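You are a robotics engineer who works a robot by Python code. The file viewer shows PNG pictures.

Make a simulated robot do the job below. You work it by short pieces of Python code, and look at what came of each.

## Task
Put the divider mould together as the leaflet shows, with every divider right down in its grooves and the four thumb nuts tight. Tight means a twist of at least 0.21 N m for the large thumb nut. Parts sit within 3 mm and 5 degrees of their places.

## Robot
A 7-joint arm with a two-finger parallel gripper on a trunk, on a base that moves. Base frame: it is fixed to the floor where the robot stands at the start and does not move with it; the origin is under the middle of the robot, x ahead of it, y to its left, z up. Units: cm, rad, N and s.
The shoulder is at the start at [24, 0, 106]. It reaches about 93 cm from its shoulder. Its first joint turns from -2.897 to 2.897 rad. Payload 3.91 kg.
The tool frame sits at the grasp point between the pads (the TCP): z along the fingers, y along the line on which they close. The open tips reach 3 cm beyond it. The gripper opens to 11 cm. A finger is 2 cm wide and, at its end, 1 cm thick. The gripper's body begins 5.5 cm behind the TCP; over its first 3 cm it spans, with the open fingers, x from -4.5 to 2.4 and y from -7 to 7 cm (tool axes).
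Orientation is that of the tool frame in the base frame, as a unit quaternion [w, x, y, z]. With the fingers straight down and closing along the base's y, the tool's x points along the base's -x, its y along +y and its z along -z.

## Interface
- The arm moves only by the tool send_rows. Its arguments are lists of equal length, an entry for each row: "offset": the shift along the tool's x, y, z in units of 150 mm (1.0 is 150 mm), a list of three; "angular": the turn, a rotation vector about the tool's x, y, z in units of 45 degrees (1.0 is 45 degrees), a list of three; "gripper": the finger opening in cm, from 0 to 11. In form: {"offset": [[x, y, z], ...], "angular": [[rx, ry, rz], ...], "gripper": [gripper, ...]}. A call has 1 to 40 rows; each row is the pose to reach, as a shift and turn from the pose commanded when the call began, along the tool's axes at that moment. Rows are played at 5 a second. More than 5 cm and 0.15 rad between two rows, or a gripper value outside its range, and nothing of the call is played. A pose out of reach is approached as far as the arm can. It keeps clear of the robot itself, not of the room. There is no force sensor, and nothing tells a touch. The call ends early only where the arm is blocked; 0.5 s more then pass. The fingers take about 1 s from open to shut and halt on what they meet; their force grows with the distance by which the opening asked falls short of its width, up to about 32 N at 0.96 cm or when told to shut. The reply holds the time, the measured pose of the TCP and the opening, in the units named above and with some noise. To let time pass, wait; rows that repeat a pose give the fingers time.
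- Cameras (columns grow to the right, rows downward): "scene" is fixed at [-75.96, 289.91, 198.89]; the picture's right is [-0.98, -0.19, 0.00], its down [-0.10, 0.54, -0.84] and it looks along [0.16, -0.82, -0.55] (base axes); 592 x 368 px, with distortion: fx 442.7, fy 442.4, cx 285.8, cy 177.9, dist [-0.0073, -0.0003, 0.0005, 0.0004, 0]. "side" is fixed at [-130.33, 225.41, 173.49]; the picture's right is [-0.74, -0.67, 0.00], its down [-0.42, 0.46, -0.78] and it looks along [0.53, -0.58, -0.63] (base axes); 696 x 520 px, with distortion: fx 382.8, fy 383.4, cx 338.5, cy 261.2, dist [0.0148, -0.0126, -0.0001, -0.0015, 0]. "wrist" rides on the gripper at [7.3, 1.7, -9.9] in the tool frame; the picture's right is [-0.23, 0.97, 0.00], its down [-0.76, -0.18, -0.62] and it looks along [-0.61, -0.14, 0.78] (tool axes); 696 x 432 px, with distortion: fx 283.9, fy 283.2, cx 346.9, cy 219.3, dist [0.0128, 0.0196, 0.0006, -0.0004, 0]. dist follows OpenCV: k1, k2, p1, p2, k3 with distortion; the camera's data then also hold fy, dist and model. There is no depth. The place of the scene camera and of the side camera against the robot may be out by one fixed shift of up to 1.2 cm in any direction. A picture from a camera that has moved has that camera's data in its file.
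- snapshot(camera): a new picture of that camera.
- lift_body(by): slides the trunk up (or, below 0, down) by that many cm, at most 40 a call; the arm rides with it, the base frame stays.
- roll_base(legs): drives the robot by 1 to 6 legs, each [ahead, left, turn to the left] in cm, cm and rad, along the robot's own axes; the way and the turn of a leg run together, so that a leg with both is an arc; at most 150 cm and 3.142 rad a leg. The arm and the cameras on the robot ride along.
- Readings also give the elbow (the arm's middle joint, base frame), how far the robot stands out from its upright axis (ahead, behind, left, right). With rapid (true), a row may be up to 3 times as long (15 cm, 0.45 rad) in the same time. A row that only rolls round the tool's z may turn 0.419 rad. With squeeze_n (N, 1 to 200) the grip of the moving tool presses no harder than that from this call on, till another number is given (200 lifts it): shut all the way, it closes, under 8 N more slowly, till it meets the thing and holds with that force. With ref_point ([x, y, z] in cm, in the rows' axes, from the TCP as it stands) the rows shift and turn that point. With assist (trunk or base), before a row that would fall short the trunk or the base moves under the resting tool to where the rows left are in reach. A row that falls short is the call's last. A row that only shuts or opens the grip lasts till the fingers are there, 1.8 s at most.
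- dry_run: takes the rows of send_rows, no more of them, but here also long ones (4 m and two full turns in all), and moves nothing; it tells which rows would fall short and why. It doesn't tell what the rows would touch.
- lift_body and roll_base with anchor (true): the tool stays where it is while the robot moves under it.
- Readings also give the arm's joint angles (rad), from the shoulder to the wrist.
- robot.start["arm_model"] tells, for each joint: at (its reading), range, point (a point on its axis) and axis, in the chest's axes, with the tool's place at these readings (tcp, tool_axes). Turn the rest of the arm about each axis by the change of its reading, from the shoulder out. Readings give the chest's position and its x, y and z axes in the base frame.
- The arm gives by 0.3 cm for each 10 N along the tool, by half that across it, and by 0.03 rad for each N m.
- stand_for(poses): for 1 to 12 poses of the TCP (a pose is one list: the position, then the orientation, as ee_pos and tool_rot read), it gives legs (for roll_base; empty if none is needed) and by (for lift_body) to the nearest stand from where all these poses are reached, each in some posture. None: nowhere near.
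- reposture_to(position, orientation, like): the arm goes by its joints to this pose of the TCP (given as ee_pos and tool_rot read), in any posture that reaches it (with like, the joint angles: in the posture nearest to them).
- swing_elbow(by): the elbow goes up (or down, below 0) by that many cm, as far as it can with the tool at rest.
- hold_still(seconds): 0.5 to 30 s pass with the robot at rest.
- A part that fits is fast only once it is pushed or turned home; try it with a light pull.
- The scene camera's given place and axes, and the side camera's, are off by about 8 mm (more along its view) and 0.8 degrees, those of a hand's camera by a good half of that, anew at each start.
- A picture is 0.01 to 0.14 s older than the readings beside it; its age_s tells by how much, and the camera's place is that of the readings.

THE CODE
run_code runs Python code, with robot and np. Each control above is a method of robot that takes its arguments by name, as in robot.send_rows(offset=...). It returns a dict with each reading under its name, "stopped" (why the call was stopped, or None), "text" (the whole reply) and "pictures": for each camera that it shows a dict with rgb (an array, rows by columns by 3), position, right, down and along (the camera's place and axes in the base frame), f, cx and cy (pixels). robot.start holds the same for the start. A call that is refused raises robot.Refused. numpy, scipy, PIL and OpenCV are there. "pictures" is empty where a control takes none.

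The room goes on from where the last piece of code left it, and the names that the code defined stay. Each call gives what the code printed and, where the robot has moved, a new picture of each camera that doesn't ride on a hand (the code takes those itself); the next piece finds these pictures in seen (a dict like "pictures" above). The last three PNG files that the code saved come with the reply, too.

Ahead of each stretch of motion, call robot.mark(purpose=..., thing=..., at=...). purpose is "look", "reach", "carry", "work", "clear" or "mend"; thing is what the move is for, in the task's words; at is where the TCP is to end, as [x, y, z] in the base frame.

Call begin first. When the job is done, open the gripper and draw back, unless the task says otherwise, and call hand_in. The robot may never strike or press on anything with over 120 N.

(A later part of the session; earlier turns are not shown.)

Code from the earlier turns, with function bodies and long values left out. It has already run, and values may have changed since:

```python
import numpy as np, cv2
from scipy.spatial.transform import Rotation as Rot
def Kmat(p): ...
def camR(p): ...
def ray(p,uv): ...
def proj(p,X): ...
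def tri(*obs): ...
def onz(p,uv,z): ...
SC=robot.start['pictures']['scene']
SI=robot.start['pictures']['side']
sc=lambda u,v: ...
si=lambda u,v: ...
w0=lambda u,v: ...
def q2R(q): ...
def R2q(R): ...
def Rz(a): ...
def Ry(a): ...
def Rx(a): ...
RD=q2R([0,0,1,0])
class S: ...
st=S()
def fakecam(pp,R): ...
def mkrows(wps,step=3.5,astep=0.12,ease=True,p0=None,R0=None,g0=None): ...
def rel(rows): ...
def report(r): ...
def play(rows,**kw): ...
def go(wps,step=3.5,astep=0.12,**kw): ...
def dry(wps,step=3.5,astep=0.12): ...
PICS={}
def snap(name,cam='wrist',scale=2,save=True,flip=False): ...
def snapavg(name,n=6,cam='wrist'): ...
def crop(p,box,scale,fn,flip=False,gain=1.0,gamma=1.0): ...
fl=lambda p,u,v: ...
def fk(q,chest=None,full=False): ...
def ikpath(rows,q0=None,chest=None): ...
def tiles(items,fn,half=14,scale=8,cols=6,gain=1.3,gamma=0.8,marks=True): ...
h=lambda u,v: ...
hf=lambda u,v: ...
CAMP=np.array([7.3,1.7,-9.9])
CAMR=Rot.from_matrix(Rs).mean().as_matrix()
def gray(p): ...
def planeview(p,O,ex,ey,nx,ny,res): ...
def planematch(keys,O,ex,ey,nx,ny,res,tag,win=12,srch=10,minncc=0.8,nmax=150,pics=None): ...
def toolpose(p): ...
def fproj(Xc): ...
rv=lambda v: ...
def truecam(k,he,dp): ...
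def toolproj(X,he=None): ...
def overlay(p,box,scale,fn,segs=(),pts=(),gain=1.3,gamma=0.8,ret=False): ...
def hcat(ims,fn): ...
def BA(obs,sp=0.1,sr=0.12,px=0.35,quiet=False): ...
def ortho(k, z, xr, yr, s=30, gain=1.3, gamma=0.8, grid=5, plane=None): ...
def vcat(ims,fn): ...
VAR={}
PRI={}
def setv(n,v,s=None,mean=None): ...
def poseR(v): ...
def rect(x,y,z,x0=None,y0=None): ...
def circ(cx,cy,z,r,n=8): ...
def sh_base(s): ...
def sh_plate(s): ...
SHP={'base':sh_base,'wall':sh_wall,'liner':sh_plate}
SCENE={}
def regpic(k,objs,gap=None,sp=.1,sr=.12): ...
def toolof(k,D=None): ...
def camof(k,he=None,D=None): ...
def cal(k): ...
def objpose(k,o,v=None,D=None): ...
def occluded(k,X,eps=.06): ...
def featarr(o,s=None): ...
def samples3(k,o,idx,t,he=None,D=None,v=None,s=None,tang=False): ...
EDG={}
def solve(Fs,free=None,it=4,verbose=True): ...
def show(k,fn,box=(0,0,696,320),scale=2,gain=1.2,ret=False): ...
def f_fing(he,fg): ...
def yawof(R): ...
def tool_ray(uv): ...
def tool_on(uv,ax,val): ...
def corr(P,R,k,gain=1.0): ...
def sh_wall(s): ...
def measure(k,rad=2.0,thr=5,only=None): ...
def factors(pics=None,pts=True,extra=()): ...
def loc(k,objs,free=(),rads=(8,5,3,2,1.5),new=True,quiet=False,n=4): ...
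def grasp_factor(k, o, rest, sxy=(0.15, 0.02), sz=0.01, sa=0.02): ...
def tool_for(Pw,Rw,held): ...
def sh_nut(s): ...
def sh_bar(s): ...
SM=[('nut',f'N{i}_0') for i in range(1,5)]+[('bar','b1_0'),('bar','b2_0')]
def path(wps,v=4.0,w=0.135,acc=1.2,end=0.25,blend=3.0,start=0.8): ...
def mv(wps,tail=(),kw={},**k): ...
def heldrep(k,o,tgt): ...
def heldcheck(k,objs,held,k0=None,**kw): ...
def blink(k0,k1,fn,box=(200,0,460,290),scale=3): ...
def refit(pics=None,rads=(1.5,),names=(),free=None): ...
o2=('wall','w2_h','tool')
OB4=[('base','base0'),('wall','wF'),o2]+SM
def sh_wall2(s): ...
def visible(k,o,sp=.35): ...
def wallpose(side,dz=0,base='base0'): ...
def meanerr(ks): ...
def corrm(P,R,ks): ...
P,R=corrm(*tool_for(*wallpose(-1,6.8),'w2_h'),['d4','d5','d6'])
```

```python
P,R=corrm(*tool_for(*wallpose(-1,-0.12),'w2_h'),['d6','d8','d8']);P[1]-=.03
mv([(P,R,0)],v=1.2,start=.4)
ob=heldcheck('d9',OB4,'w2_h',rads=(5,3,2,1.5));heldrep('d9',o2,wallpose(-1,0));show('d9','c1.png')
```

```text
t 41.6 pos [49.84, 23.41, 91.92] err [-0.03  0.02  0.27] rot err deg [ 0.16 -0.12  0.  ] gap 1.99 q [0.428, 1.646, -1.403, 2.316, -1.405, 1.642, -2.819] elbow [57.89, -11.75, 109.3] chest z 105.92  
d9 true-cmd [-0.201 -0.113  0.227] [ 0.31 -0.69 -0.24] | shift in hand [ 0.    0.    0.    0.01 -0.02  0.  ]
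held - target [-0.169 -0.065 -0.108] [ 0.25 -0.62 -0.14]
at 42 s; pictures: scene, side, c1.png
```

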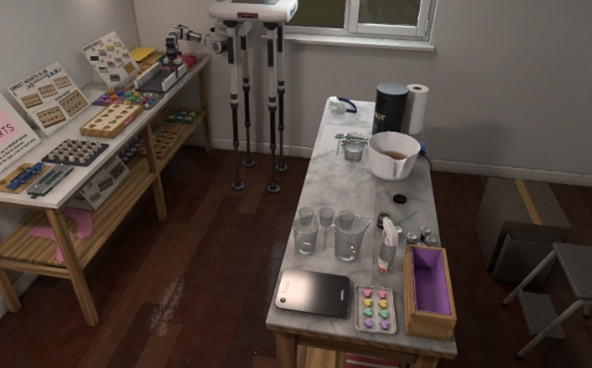

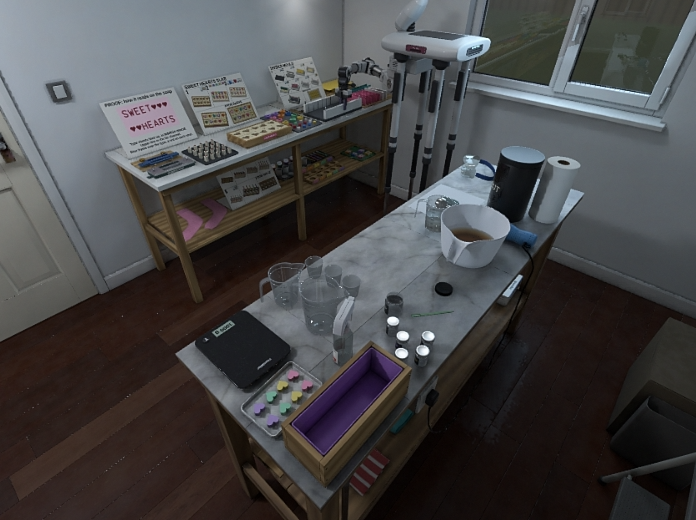

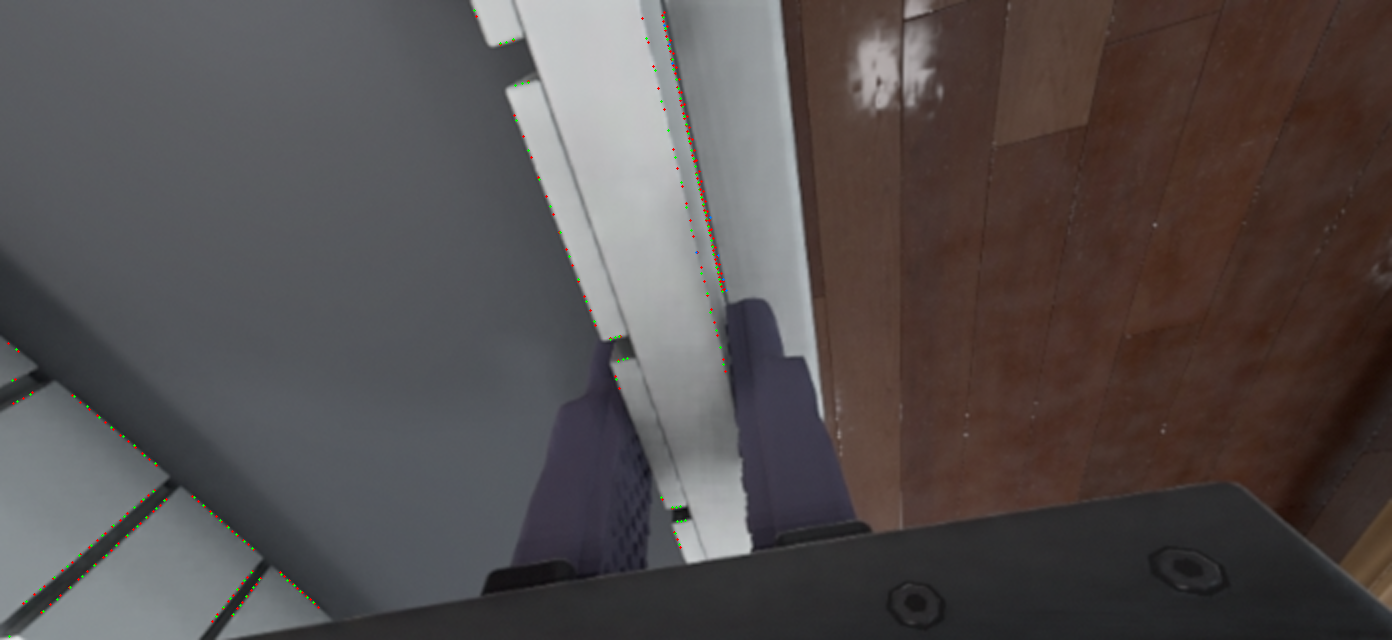

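```python
k='d9';SCENE.pop(k);[EDG.pop(q) for q in list(EDG) if q[0]==k]
print('island corners',tri((SC,(266,325)),(SI,(176,354))),tri((SC,(456,357)),(SI,(330,492))),onz(SC,(328,97),87),onz(SI,(584,191),87))
def RL(th,flip=False): return Ry(-(90-th))@Rz(90 if flip else -90)@RD
for flip in(False,True):
    wps=[(st.p+[0,0,9],None,4)]+([([62,8,108],Ry(-20)@RD,4)] if not flip else [])+[([80,-18,99],RL(40,flip),4),([88,-18,90],RL(40,flip),4),([89.5,-18,94],RL(20,flip),4),([85,-15,103],RL(20,flip),0)]
    rows=mkrows(wps);o=ikpath(rows);print(flip,[x[0].round(2) for x in o[-12::4]],o[-1][1].round(1));dry(wps)
    for ch in([14,0,106],[4,0,106],[4,0,114],[-2,10,106]):
        r2=mkrows([([65,10,106],RL(30,flip),0),([53,23.3,95],RL(28,flip),0)],p0=rows[-1][0],R0=rows[-1][1],g0=0)
        q=ikpath([rows[-1]],o[-1][0],ch)[-1][0];o2_=ikpath(r2,q,ch);print('   ',ch,o2_[-1][0].round(2),o2_[-1][1].round(1))
a=snapavg('scB',8,'scene');b=snapavg('siB',8,'side')
hcat([overlay(SC,(155,0,235,60),10,None,gain=1.4,ret=True),overlay(SI,(330,10,400,80),10,None,gain=1.6,ret=True)],'c1.png')
hcat([overlay(a,(150,10,230,90),9,None,gain=1.4,ret=True),overlay(b,(320,50,400,130),9,None,gain=1.6,ret=True)],'c2.png')
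```

```text
island corners (array([-54.07, 206.53,  89.55]), [1.4, 1.6]) (array([-108.39,  203.86,   87.23]), [4.2, 6.2]) [-52.44  24.49  87.  ] [-107.32   30.19   87.  ]
False [array([ 1.37,  1.39, -1.25,  2.05, -2.06,  1.24, -1.05]), array([ 1.25,  1.28, -1.35,  1.83, -2.24,  1.09, -1.01]), array([ 1.25,  1.13, -1.34,  1.82, -2.58,  0.8 , -0.95])] [ 37.4 -32.   95.3]
every row is in reach
    [14, 0, 106] [ 0.18  1.41 -1.58  2.61 -2.65  2.38  0.35] [ 59.6  -2.7 100.3]
    [4, 0, 106] [ 0.38  1.35 -1.54  2.44 -2.8   2.07  0.05] [48.  -9.8 98.4]
    [4, 0, 114] [ 0.46  1.05 -1.7   2.4  -3.19  1.99 -0.12] [ 43.2 -10.7  95.6]
    [-2, 10, 106] [ 0.78  1.36 -1.55  2.48 -2.78  1.75 -0.11] [ 35.5 -12.4  98.6]
True [array([ 1.35,  1.37, -1.25,  2.08, -2.1 ,  1.3 , -4.05]), array([ 1.25,  1.27, -1.35,  1.83, -2.25,  1.09, -4.16]), array([ 1.25,  1.12, -1.33,  1.82, -2.58,  0.8 , -4.1 ])] [ 37.4 -32.   95.2]
would fall short: row 7, 8, 9, 10, 11, 12, 13, 14, 15, 16, 17, 18, 19, 20, 21, 22, 23, 24, 25, 26, 27, 28 (row 7: joint 6, 7 at its end (1 is at the shoulder); short by 3.7 cm and 0.052 rad; another posture of the arm reaches the last pose; with assist the robot looks for a place from which the rows are in reach)
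    [14, 0, 106] [ 0.18  1.41 -1.58  2.61 -2.66  2.38 -2.8 ] [ 59.6  -2.8 100.1]
    [4, 0, 106] [ 0.38  1.35 -1.54  2.44 -2.8   2.08 -3.09] [47.9 -9.8 98.2]
    [4, 0, 114] [ 0.47  1.04 -1.7   2.4  -3.19  1.99 -3.27] [ 43.1 -10.7  95.4]
    [-2, 10, 106] [ 0.78  1.36 -1.55  2.48 -2.79  1.76 -3.25] [ 35.4 -12.3  98.4]
at 42 s; pictures: scene, side, c1.png, c2.png
```

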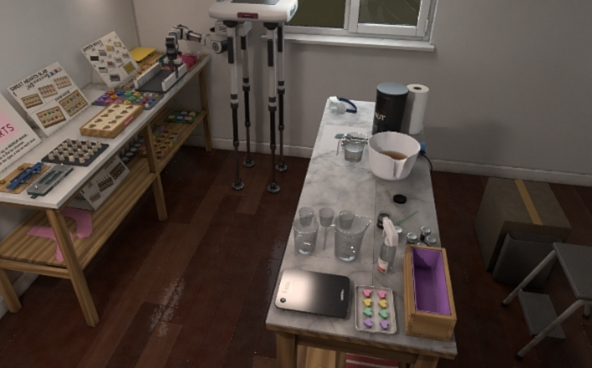

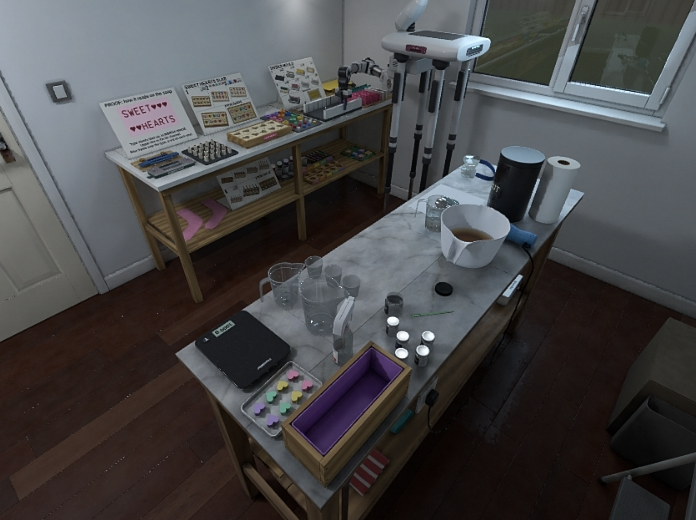

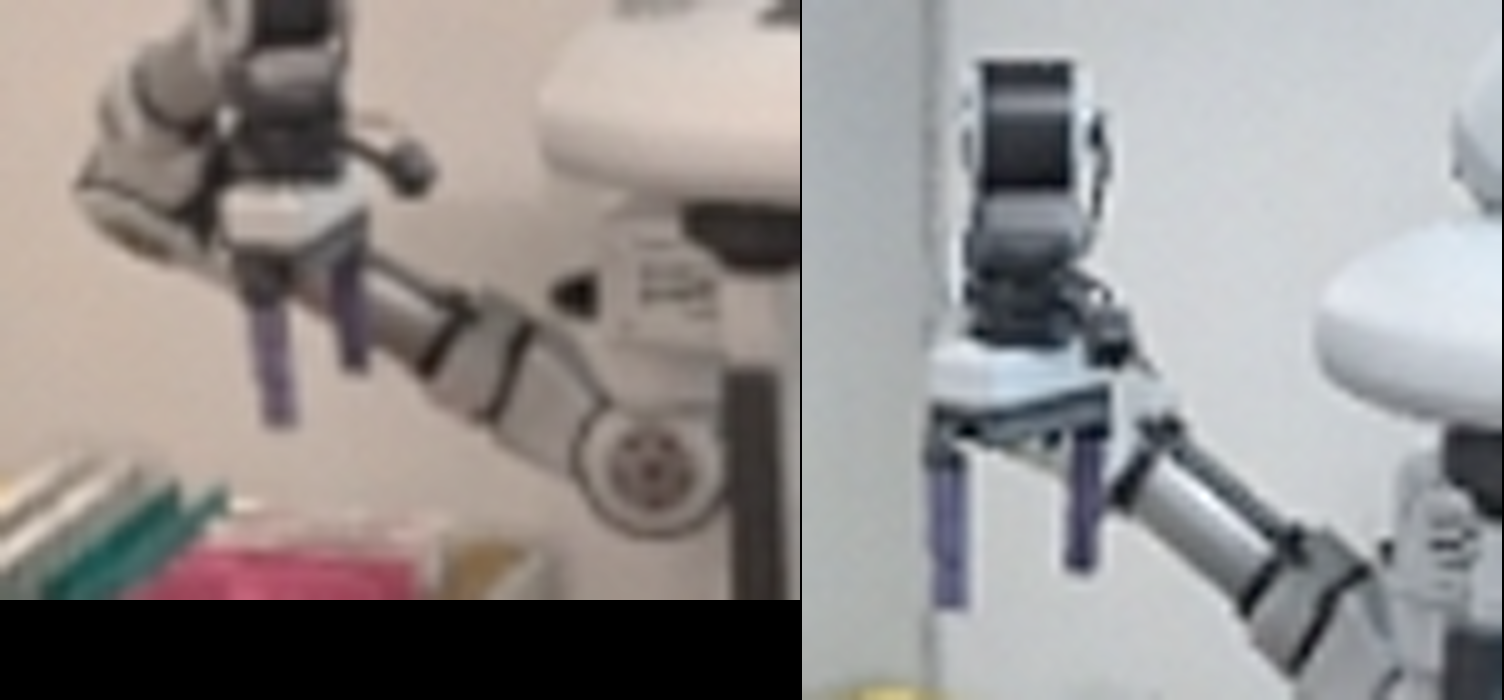

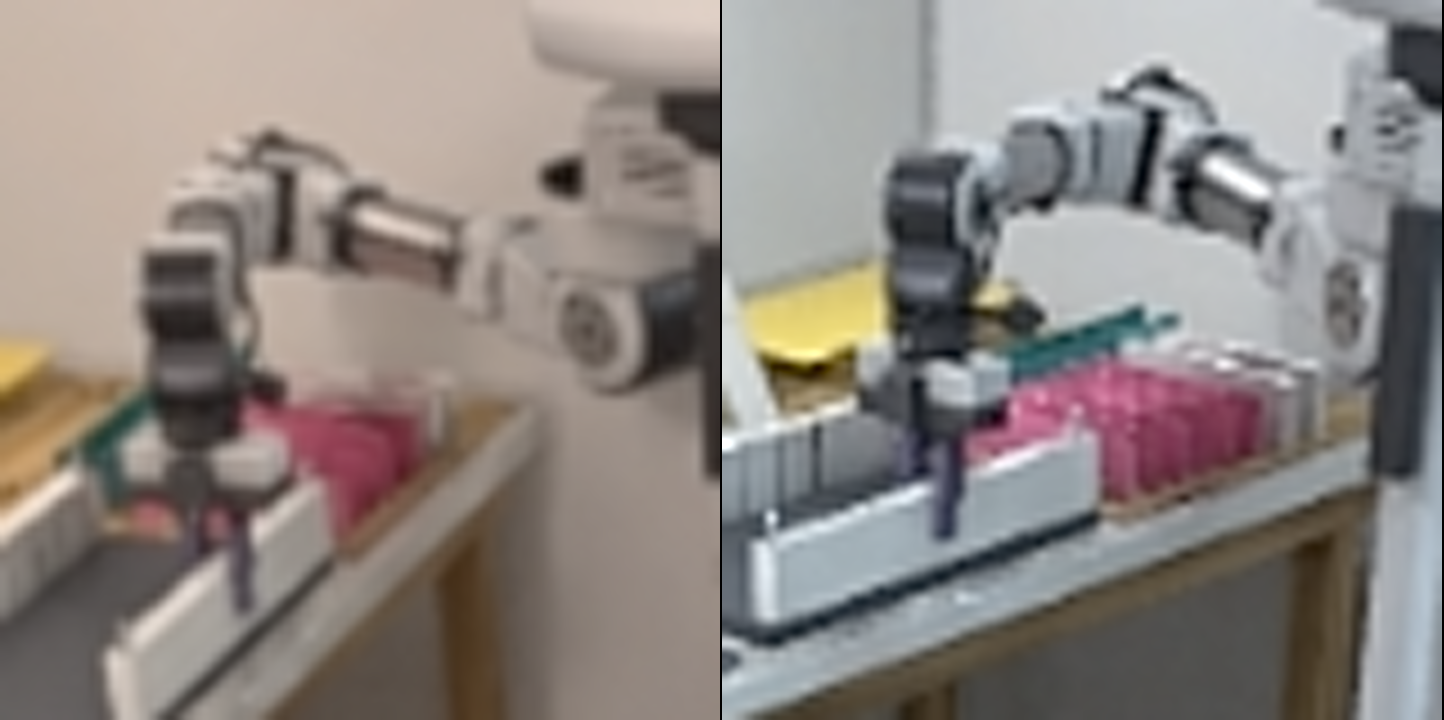

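```python
robot.mark(purpose='clear',thing='second long wall',at=[49.9,23.4,102])
P=st.p.copy();R=st.R.copy()
play([(P+[0,0,.1],R,4.2)])
mv([(P+[0,0,10],R,4.2)])
Pw,Rw=wallpose(-1);setv('wN',np.r_[Pw,VAR['base0'][3]+180,0,0],[.15,.15,.1,.5,.001,.001])
MOULD=[('base','base0'),('wall','wF'),('wall','wN')]
loc('e0',MOULD+SM,['wN']);show('e0','c1.png')
robot.mark(purpose='reach',thing='liner',at=[88.5,-18.1,89.5])
r0=st.last
r=robot.roll_base(legs=[[-14,9,0]]);print(r['text']);st.last=r
```

```text
t 42.2 pos [49.84, 23.43, 91.88] err [-0.03  0.04  0.13] rot err deg [ 0.16 -0.12  0.  ] gap 4.17 q [0.428, 1.646, -1.407, 2.316, -1.408, 1.641, -2.819] elbow [58.01, -11.61, 109.02] chest z 105.89  
t 43.8 pos [49.71, 23.29, 101.75] err [-0.16 -0.1   0.1 ] rot err deg [ 0.32 -0.12  0.08] gap 4.17 q [0.408, 1.763, -1.171, 2.22, -1.175, 1.761, -2.831] elbow [57.42, -11.0, 114.3] chest z 105.9  
e0 true-cmd [-0.292 -0.137  0.28 ] [ 0.34 -0.21 -0.02] | D [-0.21 -0.19  0.06  0.08  0.05 -0.01] sd [0.01 0.02 0.02 0.04 0.04 0.04]
   wN [ 49.747  23.176  92.532 180.246   0.      0.   ] sd [0.011 0.014 0.024 0.055 0.001 0.001]
t: 45.5
ee_pos: [35.89, 32.29, 101.68]
tool_rot: [0.001, 0.709, -0.705, 0.001]
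finger_gap: 4.17
joint angles: [0.407, 1.763, -1.175, 2.215, -1.171, 1.763, -2.833]
elbow: [43.75, -1.85, 114.02]
trunk travel left (down, up): [-57.4, 10.8]
robot x, y, heading: [-13.74, 8.88, -0.002]
stands out: [64.5, 34.0, 34.0, 34.0]
chest position: [0.25, 8.75, 105.97]
chest axes: [[1.0, 0.0007, 0.0006], [-0.0007, 1.0, -0.0003], [-0.0006, 0.0003, 1.0]]
at 46 s; pictures: scene, side, c1.png
```

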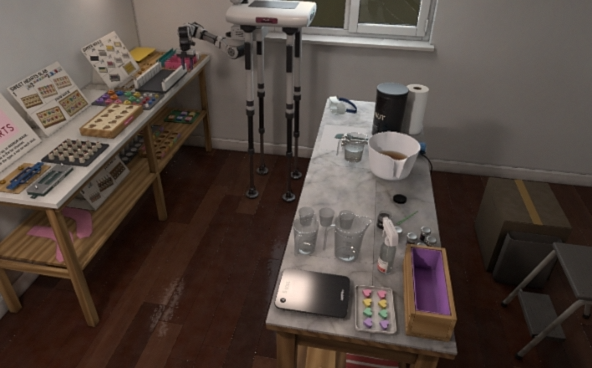

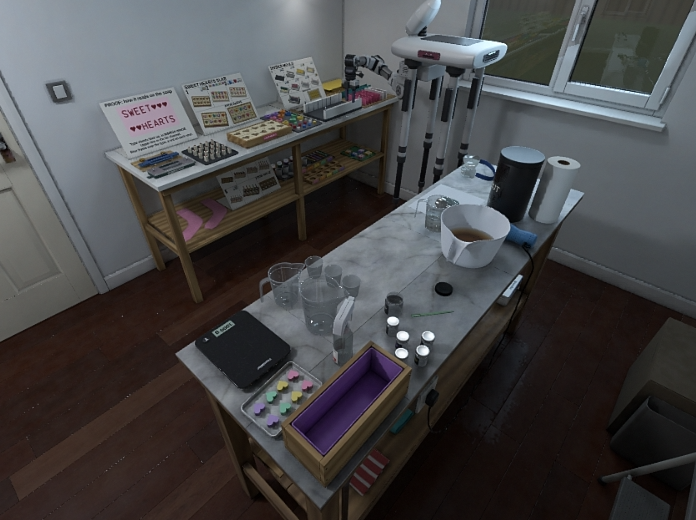

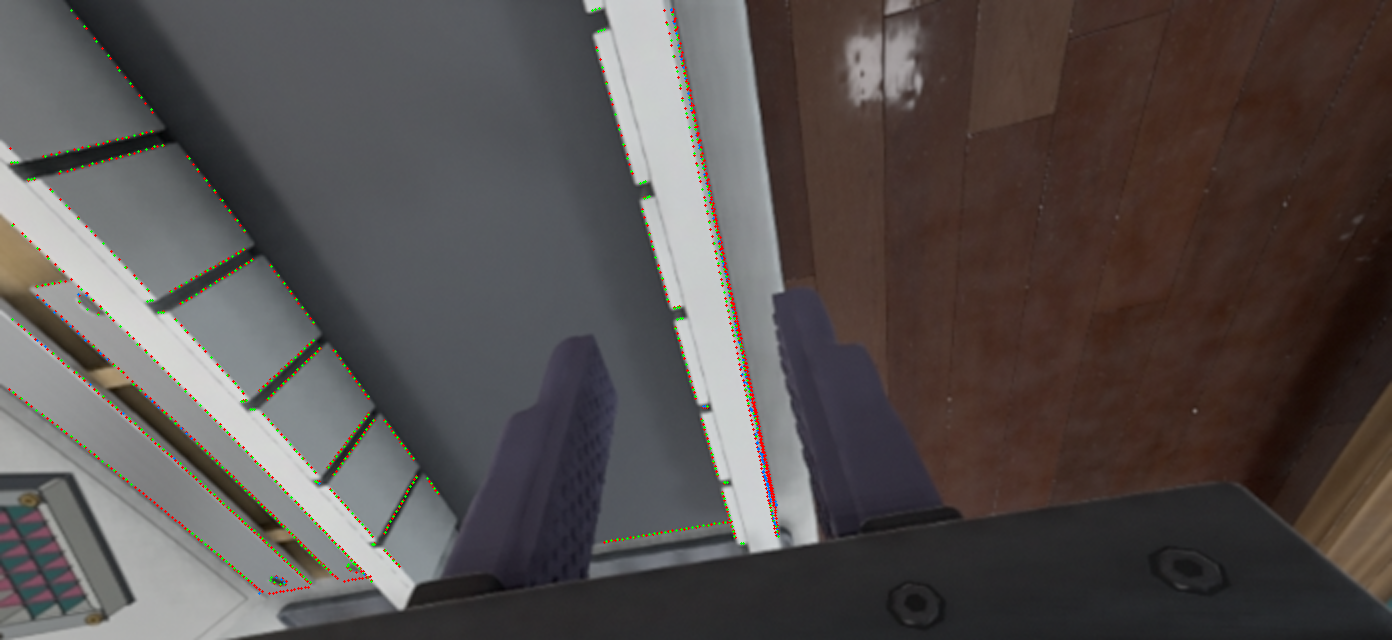

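```python
def resync(r,r0):
    a=np.array(r['robot x, y, heading']);b=np.array(r0['robot x, y, heading']);print('base',b,'->',a)
    st.p=np.array(r['ee_pos'])-(np.array(r0['ee_pos'])-st.p)*.5;st.R=rv(Rot.from_matrix(st.R@q2R(r0['tool_rot']).T).as_rotvec()*.5)@q2R(r['tool_rot']);st.last=r
resync(r,r0);print(st.p,yawof(st.R))
mv([([50,22,110],RD,5)])
loc('e1',MOULD+SM,rads=(10,6,3,2,1.5));show('e1','c1.png')
dry([([66,2,108],Rz(-75)@RD,5),([80,-18.1,97.5],RL(40),4.5),([88,-18.1,89],RL(40),4.5),([89.5,-18.1,94],RL(20),0),([86,-18.1,102],RL(20),0)])
```

```text
base [0.01  0.03  0.002] -> [-13.74    8.88   -0.002]
[ 35.97061641  32.33778639 101.62849884] 90.28223355151596
t 49.2 pos [49.94, 21.96, 110.11] err [-0.06 -0.04  0.11] rot err deg [0.23 0.34 0.  ] gap 4.98 q [0.737, 1.99, -1.203, 1.866, -1.049, 1.766, -1.878] elbow [36.56, -10.13, 121.72] chest z 106.06  
e1 true-cmd [-0.242 -0.076  0.256] [ 0.22 -0.03 -0.14] | D [-0.25  0.    0.04  0.14 -0.27  0.02] sd [0.01 0.02 0.01 0.03 0.03 0.01]
every row is in reach
at 49 s; pictures: scene, side, c1.png
```

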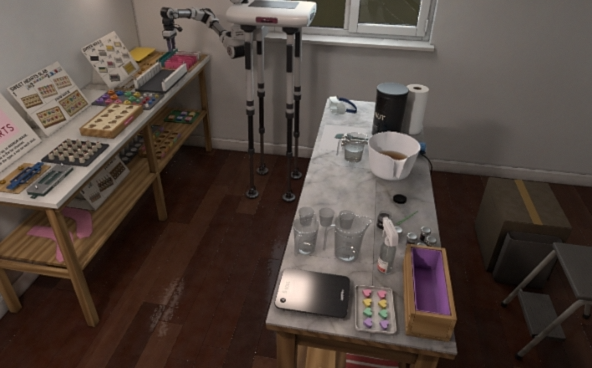

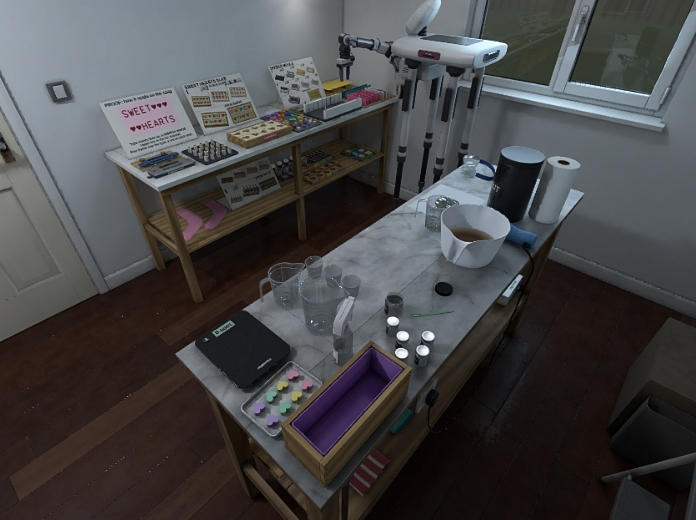

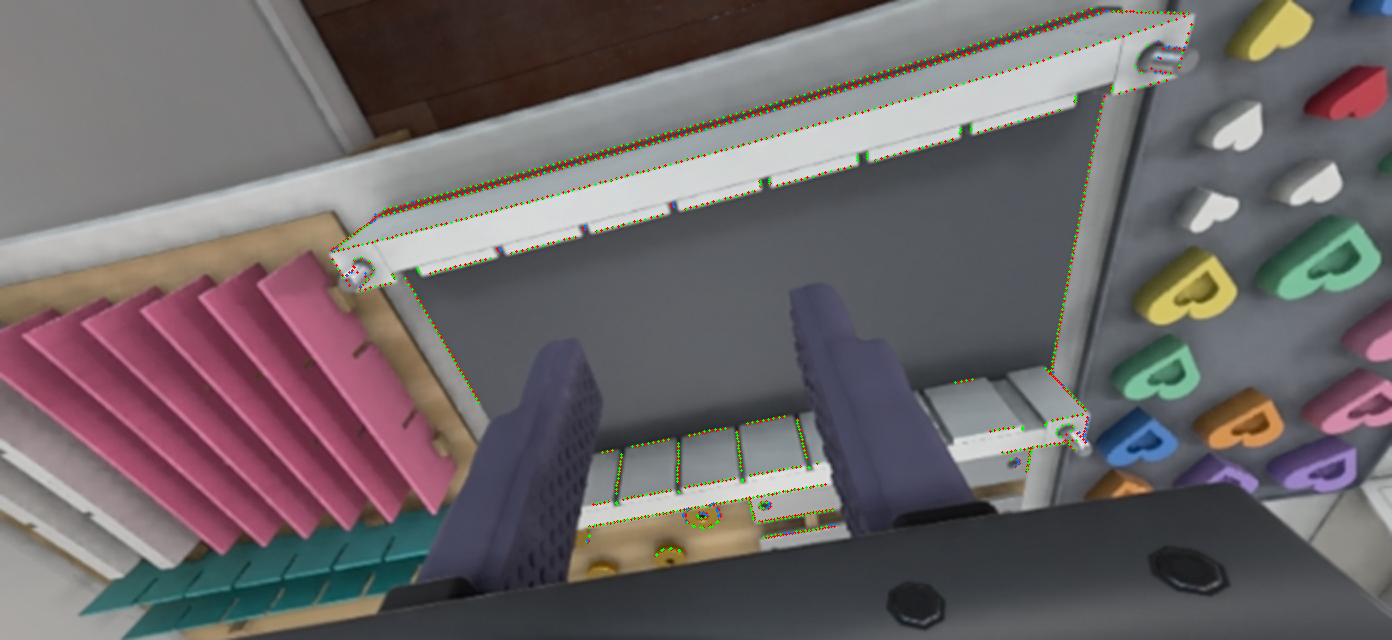

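```python
mv([([66,2,108],Rz(-75)@RD,5),([78,-18.1,99],RL(40),4.6),([82.5,-18.1,94.5],RL(40),4.6)])
loc('e2',[('liner','lin0')]);crop(PICS['e2'],(0,0,696,330),2,'c1.png',False,1.5,.8)
```

```text
t 54.0 pos [82.69, -17.91, 94.64] err [0.19 0.19 0.14] rot err deg [ 0.19 -0.05  0.36] gap 4.66 q [1.061, 1.569, -1.52, 1.239, -1.778, 0.761, -1.319] elbow [30.89, -21.15, 106.25] chest z 106.05  
e2 true-cmd [0.048 0.167 0.26 ] [0.2  0.02 0.13] | D [-0.13 -0.06  0.03 -0.05 -0.03 -0.03] sd [0.04 0.07 0.05 0.09 0.09 0.1 ]
at 54 s; pictures: scene, side, c1.png
```

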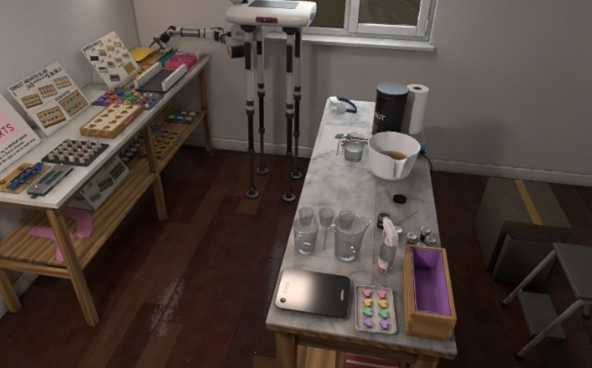

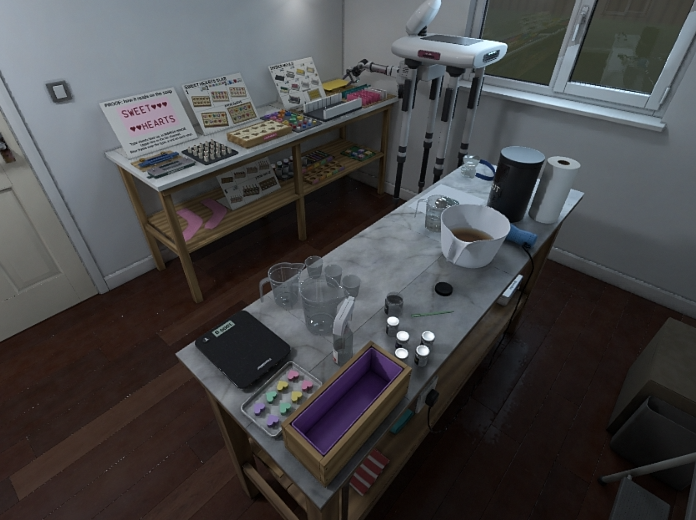

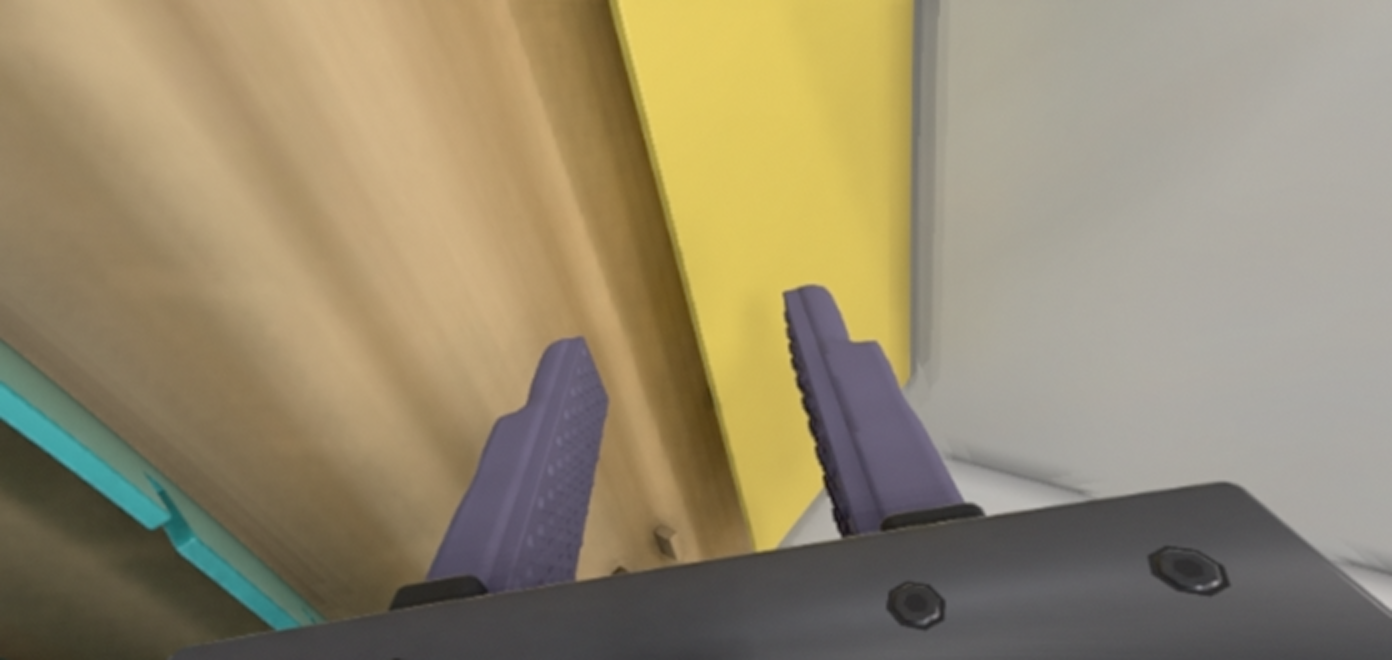

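```python
def boxsegs(p,lo,hi,col,off=(0,0)):
    c=np.array([[x,y,z] for x in(lo[0],hi[0]) for y in(lo[1],hi[1]) for z in(lo[2],hi[2])]);u=proj(p,c)+off
    return [(u[[i,j]],col) for i in range(8) for j in range(i+1,8) if bin(i^j).count('1')==1]
ims=[]
for p,box in((PICS['scB'],(125,42,165,72)),(PICS['siB'],(315,72,355,102))):
    ims.append(overlay(p,box,17,None,gain=1.8,ret=True))
hcat(ims,'c1.png')
ims=[]
for p,box in((PICS['scB'],(125,42,165,72)),(PICS['siB'],(315,72,355,102))):
    ims.append(overlay(p,box,17,None,boxsegs(p,(88.7,-33,89.1),(105.5,-3.2,89.4),(0,255,0))+boxsegs(p,(93.5,-26,85.6),(100.7,-10,89.1),(255,0,0)),gain=1.8,ret=True))
hcat(ims,'c2.png')
```

```text
at 54 s; pictures: c1.png, c2.png
```

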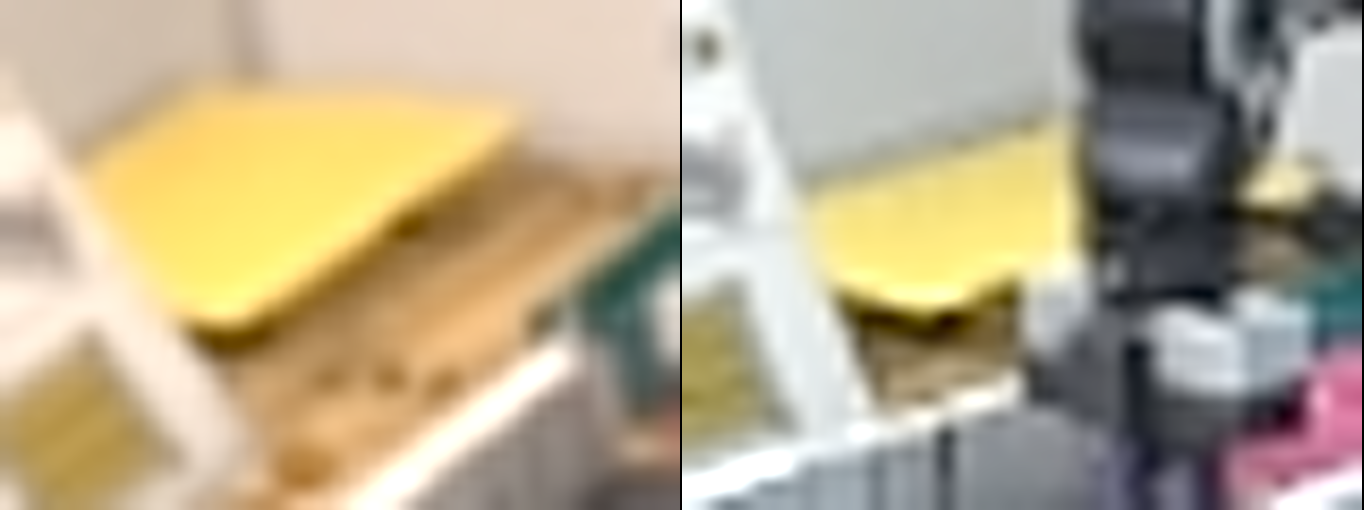

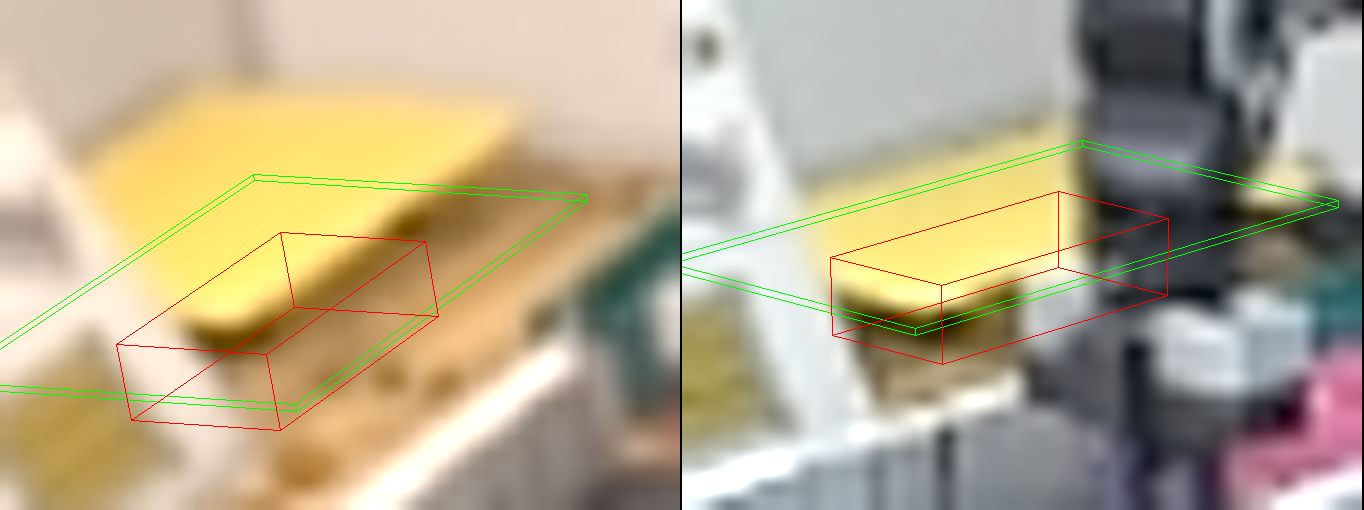

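```python
U=lambda th:np.array([np.cos(np.radians(th)),0,-np.sin(np.radians(th))]);Nn=lambda th:np.array([np.sin(np.radians(th)),0,np.cos(np.radians(th))])
L0=VAR['lin0'];E0=np.array([L0[0]-VAR['S_liner'][0],L0[1],L0[2]-.3]);print(E0)
def tcp_for_edge(E,th,g,c=2.8,clear=0): return E-(3-c)*U(th)+(g/2-clear)*Nn(th)
bias=np.array([0.02,.1,.18])
Pa=tcp_for_edge(E0,33,3.8,clear=.35)-bias
mv([(Pa-4*U(33),RL(33),3.8),(Pa,RL(33),3.8)],v=2,blend=1)
loc('e3',[('liner','lin0')]);show('e3','c1.png')
```

```text
[ 88.71258919 -18.10985982  89.09243195]
t 55.4 pos [89.51, -18.12, 90.27] err [ 0.14  0.09 -0.05] rot err deg [0.42 0.17 0.41] gap 3.77 q [0.866, 1.459, -1.492, 0.904, -1.74, 0.571, -1.52] elbow [36.2, -16.21, 102.35] chest z 106.05  
e3 true-cmd [0.238 0.107 0.013] [0.52 0.26 0.43] | D [ 0.06 -0.   -0.09  0.01  0.07 -0.  ] sd [0.04 0.1  0.04 0.1  0.1  0.1 ]
at 55 s; pictures: scene, side, c1.png
```

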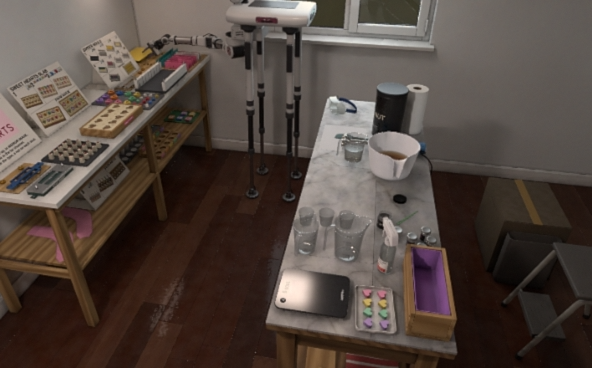

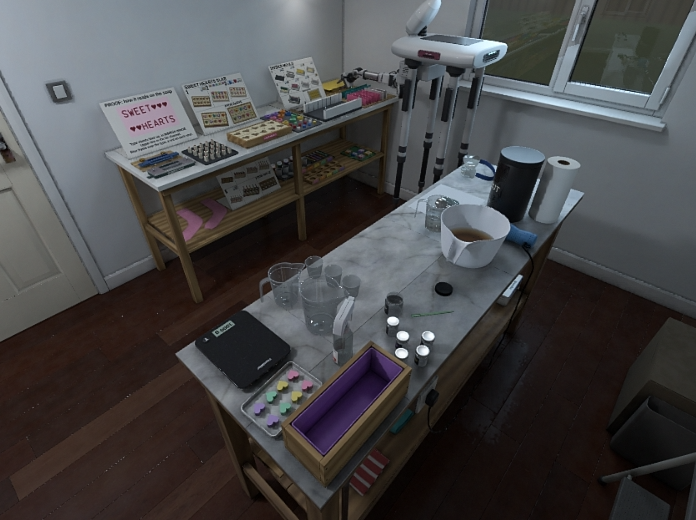

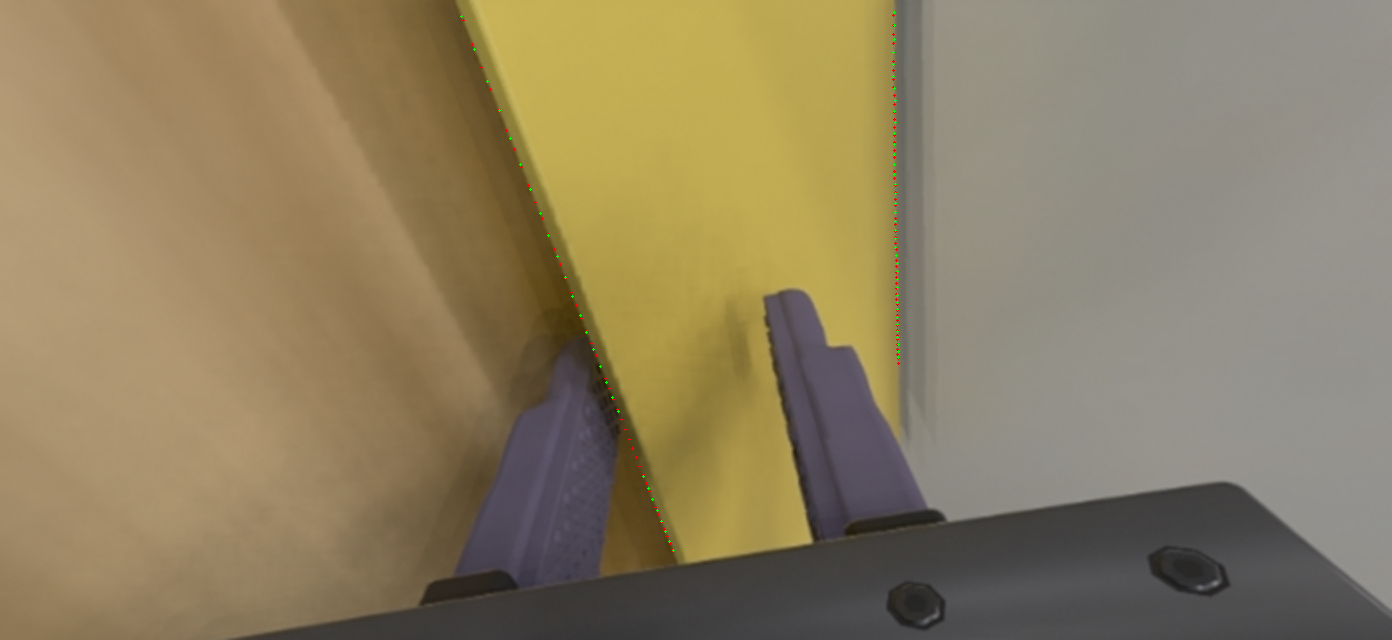

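```python
def sh_liner(s):
    hx,hy,H=s;F=[(a,b,0,0) for a,b in rect(hx,hy,0)]+[(a,b,0,0) for a,b in rect(hx,hy,-H)];return F,[((-hx,-hy,-H),(hx,hy,0))]
SHP['liner']=sh_liner;PRI['S_liner'][1][2]=.1
VAR['D_e3'][:]=0;VAR['D_e2'][:]=0
loc('e2',[('liner','lin0')],['S_liner'],new=False);loc('e3',[('liner','lin0')],new=False)
bias=np.array([0.05,.1,.05]);dR=rv(-np.radians([.3,0,.3]))
rows=[]
for t in np.linspace(0,1,10)[1:]:
    s=t*t*(3-2*t);ph=np.radians(21.5*s);th=33-13*s;E=E0+13*np.array([1-np.cos(ph),0,np.sin(ph)]);g=3.8-2.6*s
    rows.append((tcp_for_edge(E,th,g)-bias,dR@RL(th),g))
Pc=tcp_for_edge(E,20,.3)-bias
rows+=[((rows[-1][0]+Pc)/2,dR@RL(20),.6),(Pc,dR@RL(20),0),(Pc,dR@RL(20),0),(Pc,dR@RL(20),0)]
play(rows)
p=snapavg('e4');crop(p,(0,0,696,330),2,'c1.png',False,1.2,.8)
```

```text
e2 true-cmd [0.148 0.215 0.219] [0.22 0.06 0.16] | D [-0.03 -0.02 -0.01 -0.03  0.01  0.  ] sd [0.08 0.1  0.06 0.09 0.11 0.09]
   S_liner [ 8.319 14.744  0.299] sd [0.047 0.136 0.02 ]
e3 true-cmd [0.04  0.107 0.025] [0.52 0.17 0.42] | D [-0.14 -0.   -0.08  0.01 -0.01 -0.01] sd [0.04 0.1  0.04 0.1  0.1  0.09]
t 58.4 pos [89.58, -18.15, 94.2] err [0.15 0.06 0.18] rot err deg [ 0.3  -1.07  0.01] gap 0.37 q [0.944, 1.433, -1.489, 1.044, -2.016, 0.347, -1.271] elbow [34.02, -18.31, 101.24] chest z 106.06
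at 58 s; pictures: scene, side, c1.png
```

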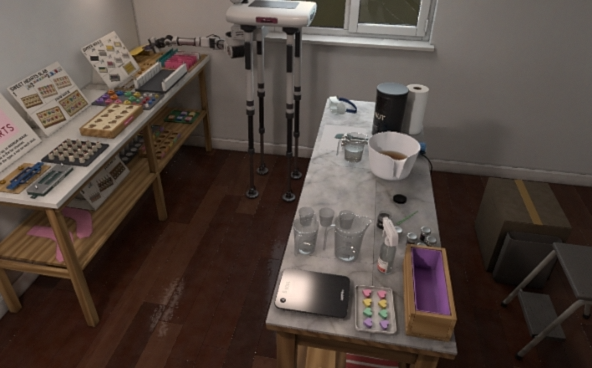

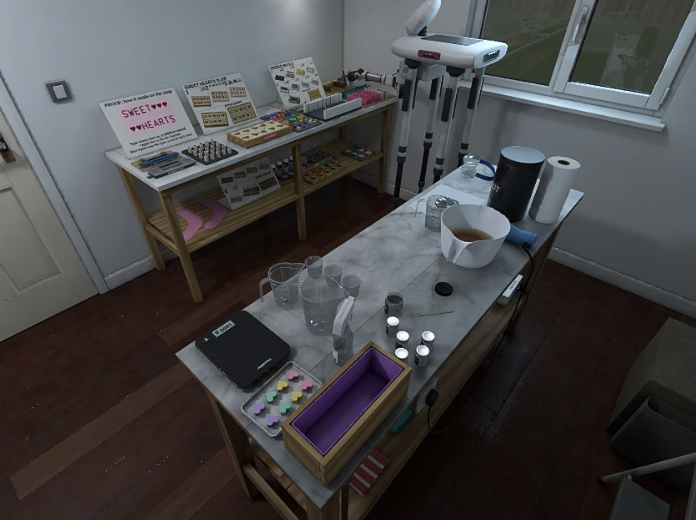

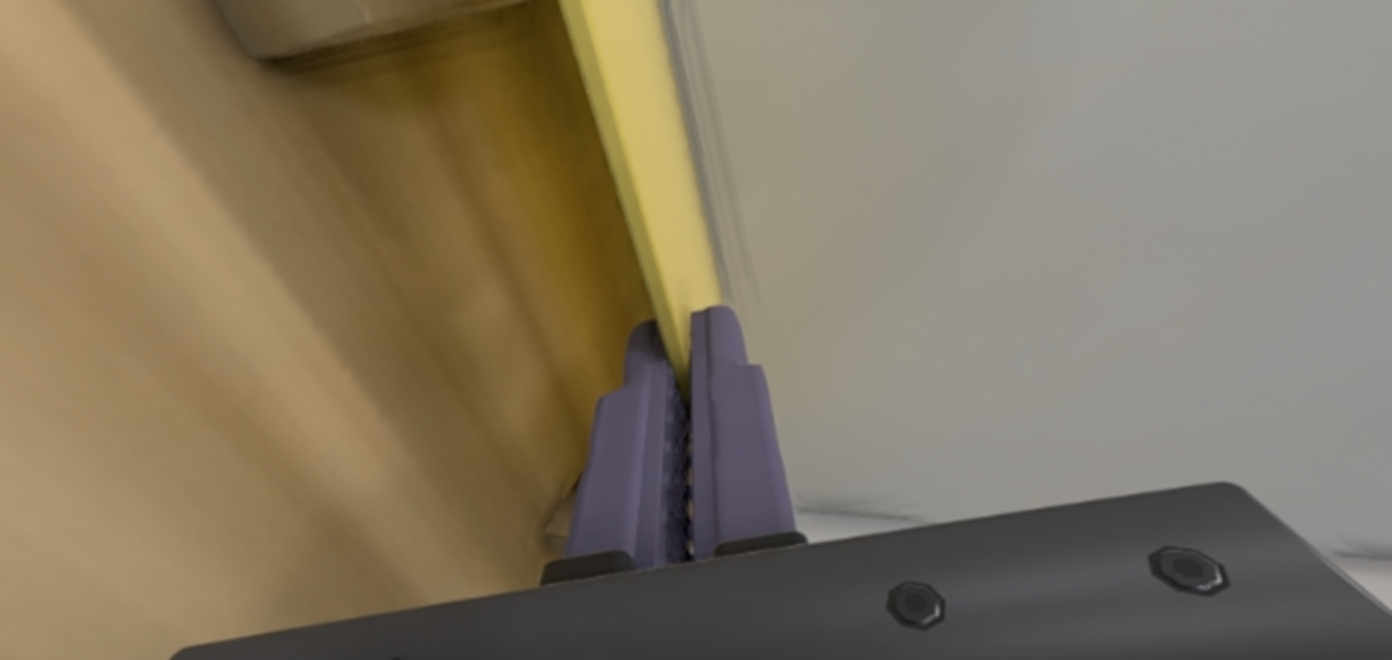

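```python
VAR['S_liner']=np.array([8.386,14.908,.3])
robot.mark(purpose='carry',thing='liner',at=[53,23.2,95])
P=st.p.copy();wps=[(P+[-.5,0,5],RL(20),0,1.5),([84,-18.1,103],RL(20),0,3),([68,-15,104.5],RL(25),0,3),([56,12,105],RL(30),0,3),([52.8,23.2,103],RL(30),0,3)]
dry([x[:3] for x in wps]+[([53.2,23.2,95],RL(28),0),([52,23.2,97],RL(58),0)])
mv(wps[:1],v=1.5)
setv('lin_h',[0,.15,-8.6,90,0,90],[.05,.05,.5,2,2,3]);ol=('liner','lin_h','tool')
loc('e5',[ol],['lin_h'],rads=(12,8,5,3,2,1.5));show('e5','c1.png',(230,0,450,290),3)
```

```text
every row is in reach
t 59.7 pos [89.0, -18.06, 99.04] err [0.07 0.15 0.02] rot err deg [-0.03  0.22  0.18] gap 0.37 q [0.965, 1.51, -1.468, 1.082, -1.922, 0.428, -1.306] elbow [33.9, -18.62, 104.14] chest z 106.05  
e5 true-cmd [0.155 0.02  0.047] [0.19 0.2  0.09] | D [ 0.  0.  0.  0.  0. -0.] sd [0.1  0.1  0.1  0.12 0.12 0.12]
   lin_h [-0.     0.14  -9.106 89.556 -0.59  90.025] sd [0.05  0.031 0.291 0.929 1.616 0.117]
at 60 s; pictures: scene, side, c1.png
```

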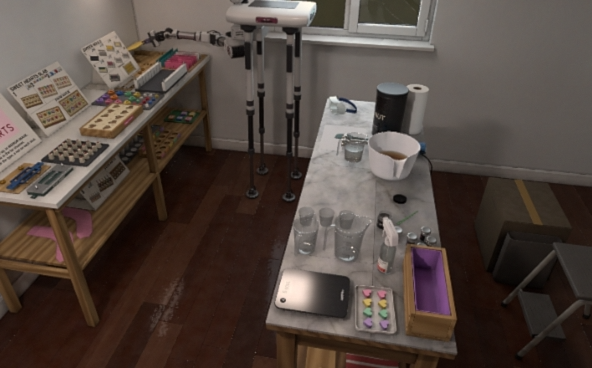

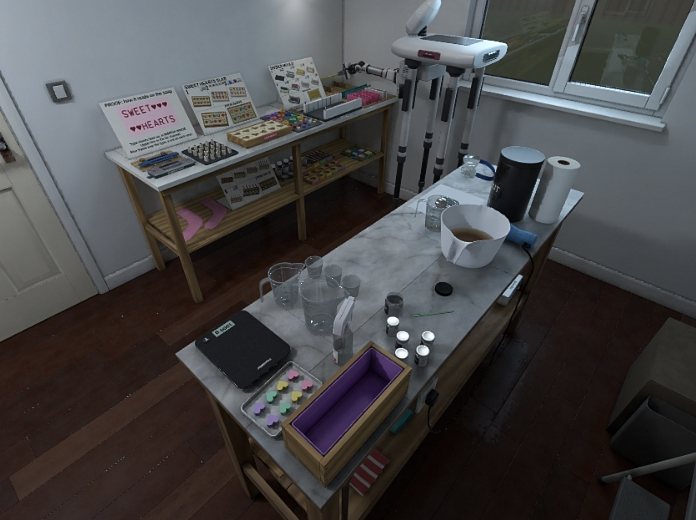

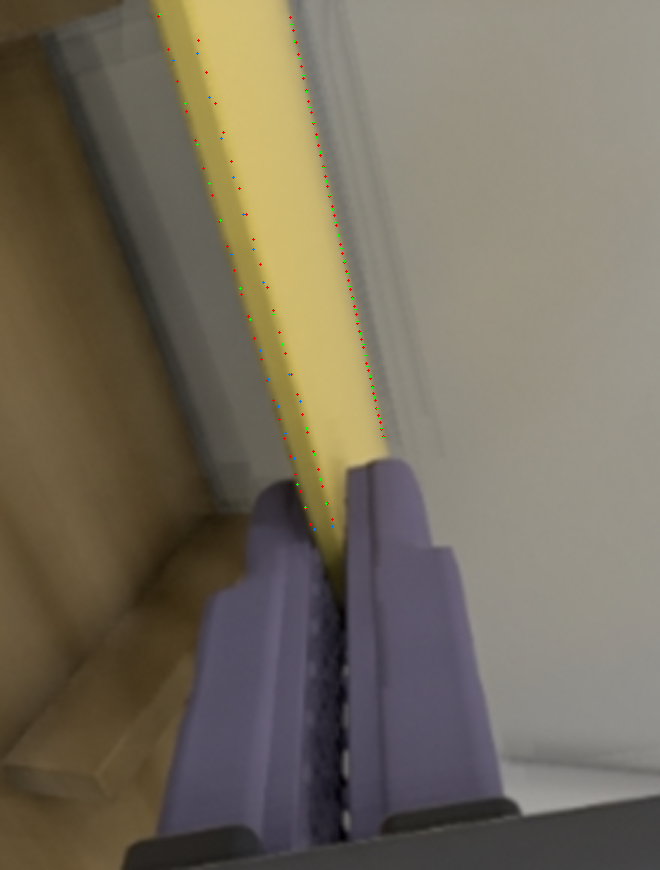

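```python
segs=[]
for z in(-.5,0,.5,1):
    for y,c in((-.2,(255,0,0)),):
        X=np.array([[7,y,z],[.95,y,z]]);he=VAR['he'];u=fproj((X-CAMP-he[:3])@(rv(np.radians(he[3:]))@CAMR));segs.append((u,c))
hcat([overlay(PICS['e5'],(305,130,365,230),9,None,gain=1.8,ret=True),overlay(PICS['e5'],(305,130,365,230),9,None,segs,gain=1.8,ret=True)],'c1.png')
for k in('e4','e5'):
    a=PICS[k]['rgbf'];yl=(a[...,0]+a[...,1])/2-a[...,2]
    for row in(5,40,80,120,150):
        pr=a[row,270:380].mean(1);g=np.gradient(pr);j=int(np.argmax(g));s=j+.5*(g[j-1]-g[j+1])/(g[j-1]-2*g[j]+g[j+1])
        print(k,row,round(270+s,2),tool_on((270+s,row),1,-.2),tool_on((270+s,row),1,-.17))
```

```text
e4 5 280.15 [ 6.86 -0.2   0.72] [ 6.86 -0.17  0.55]
e4 40 291.24 [ 6.02 -0.2   0.78] [ 6.03 -0.17  0.61]
e4 80 303.85 [ 4.88 -0.2   0.85] [ 4.91 -0.17  0.68]
e4 120 316.23 [ 3.52 -0.2   0.89] [ 3.57 -0.17  0.72]
e4 150 325.97 [ 2.27 -0.2   1.03] [ 2.34 -0.17  0.86]
e5 5 291.97 [ 6.8  -0.2   2.89] [ 6.79 -0.17  2.69]
e5 40 293.57 [ 5.97 -0.2   1.17] [ 5.99 -0.17  1.  ]
e5 80 313.35 [ 4.41 -0.2   2.91] [ 4.45 -0.17  2.7 ]
e5 120 325.47 [ 2.72 -0.2   3.12] [ 2.79 -0.17  2.91]
e5 150 334.04 [ 1.26 -0.2   3.14] [ 1.35 -0.17  2.94]
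at 60 s; pictures: c1.png
```

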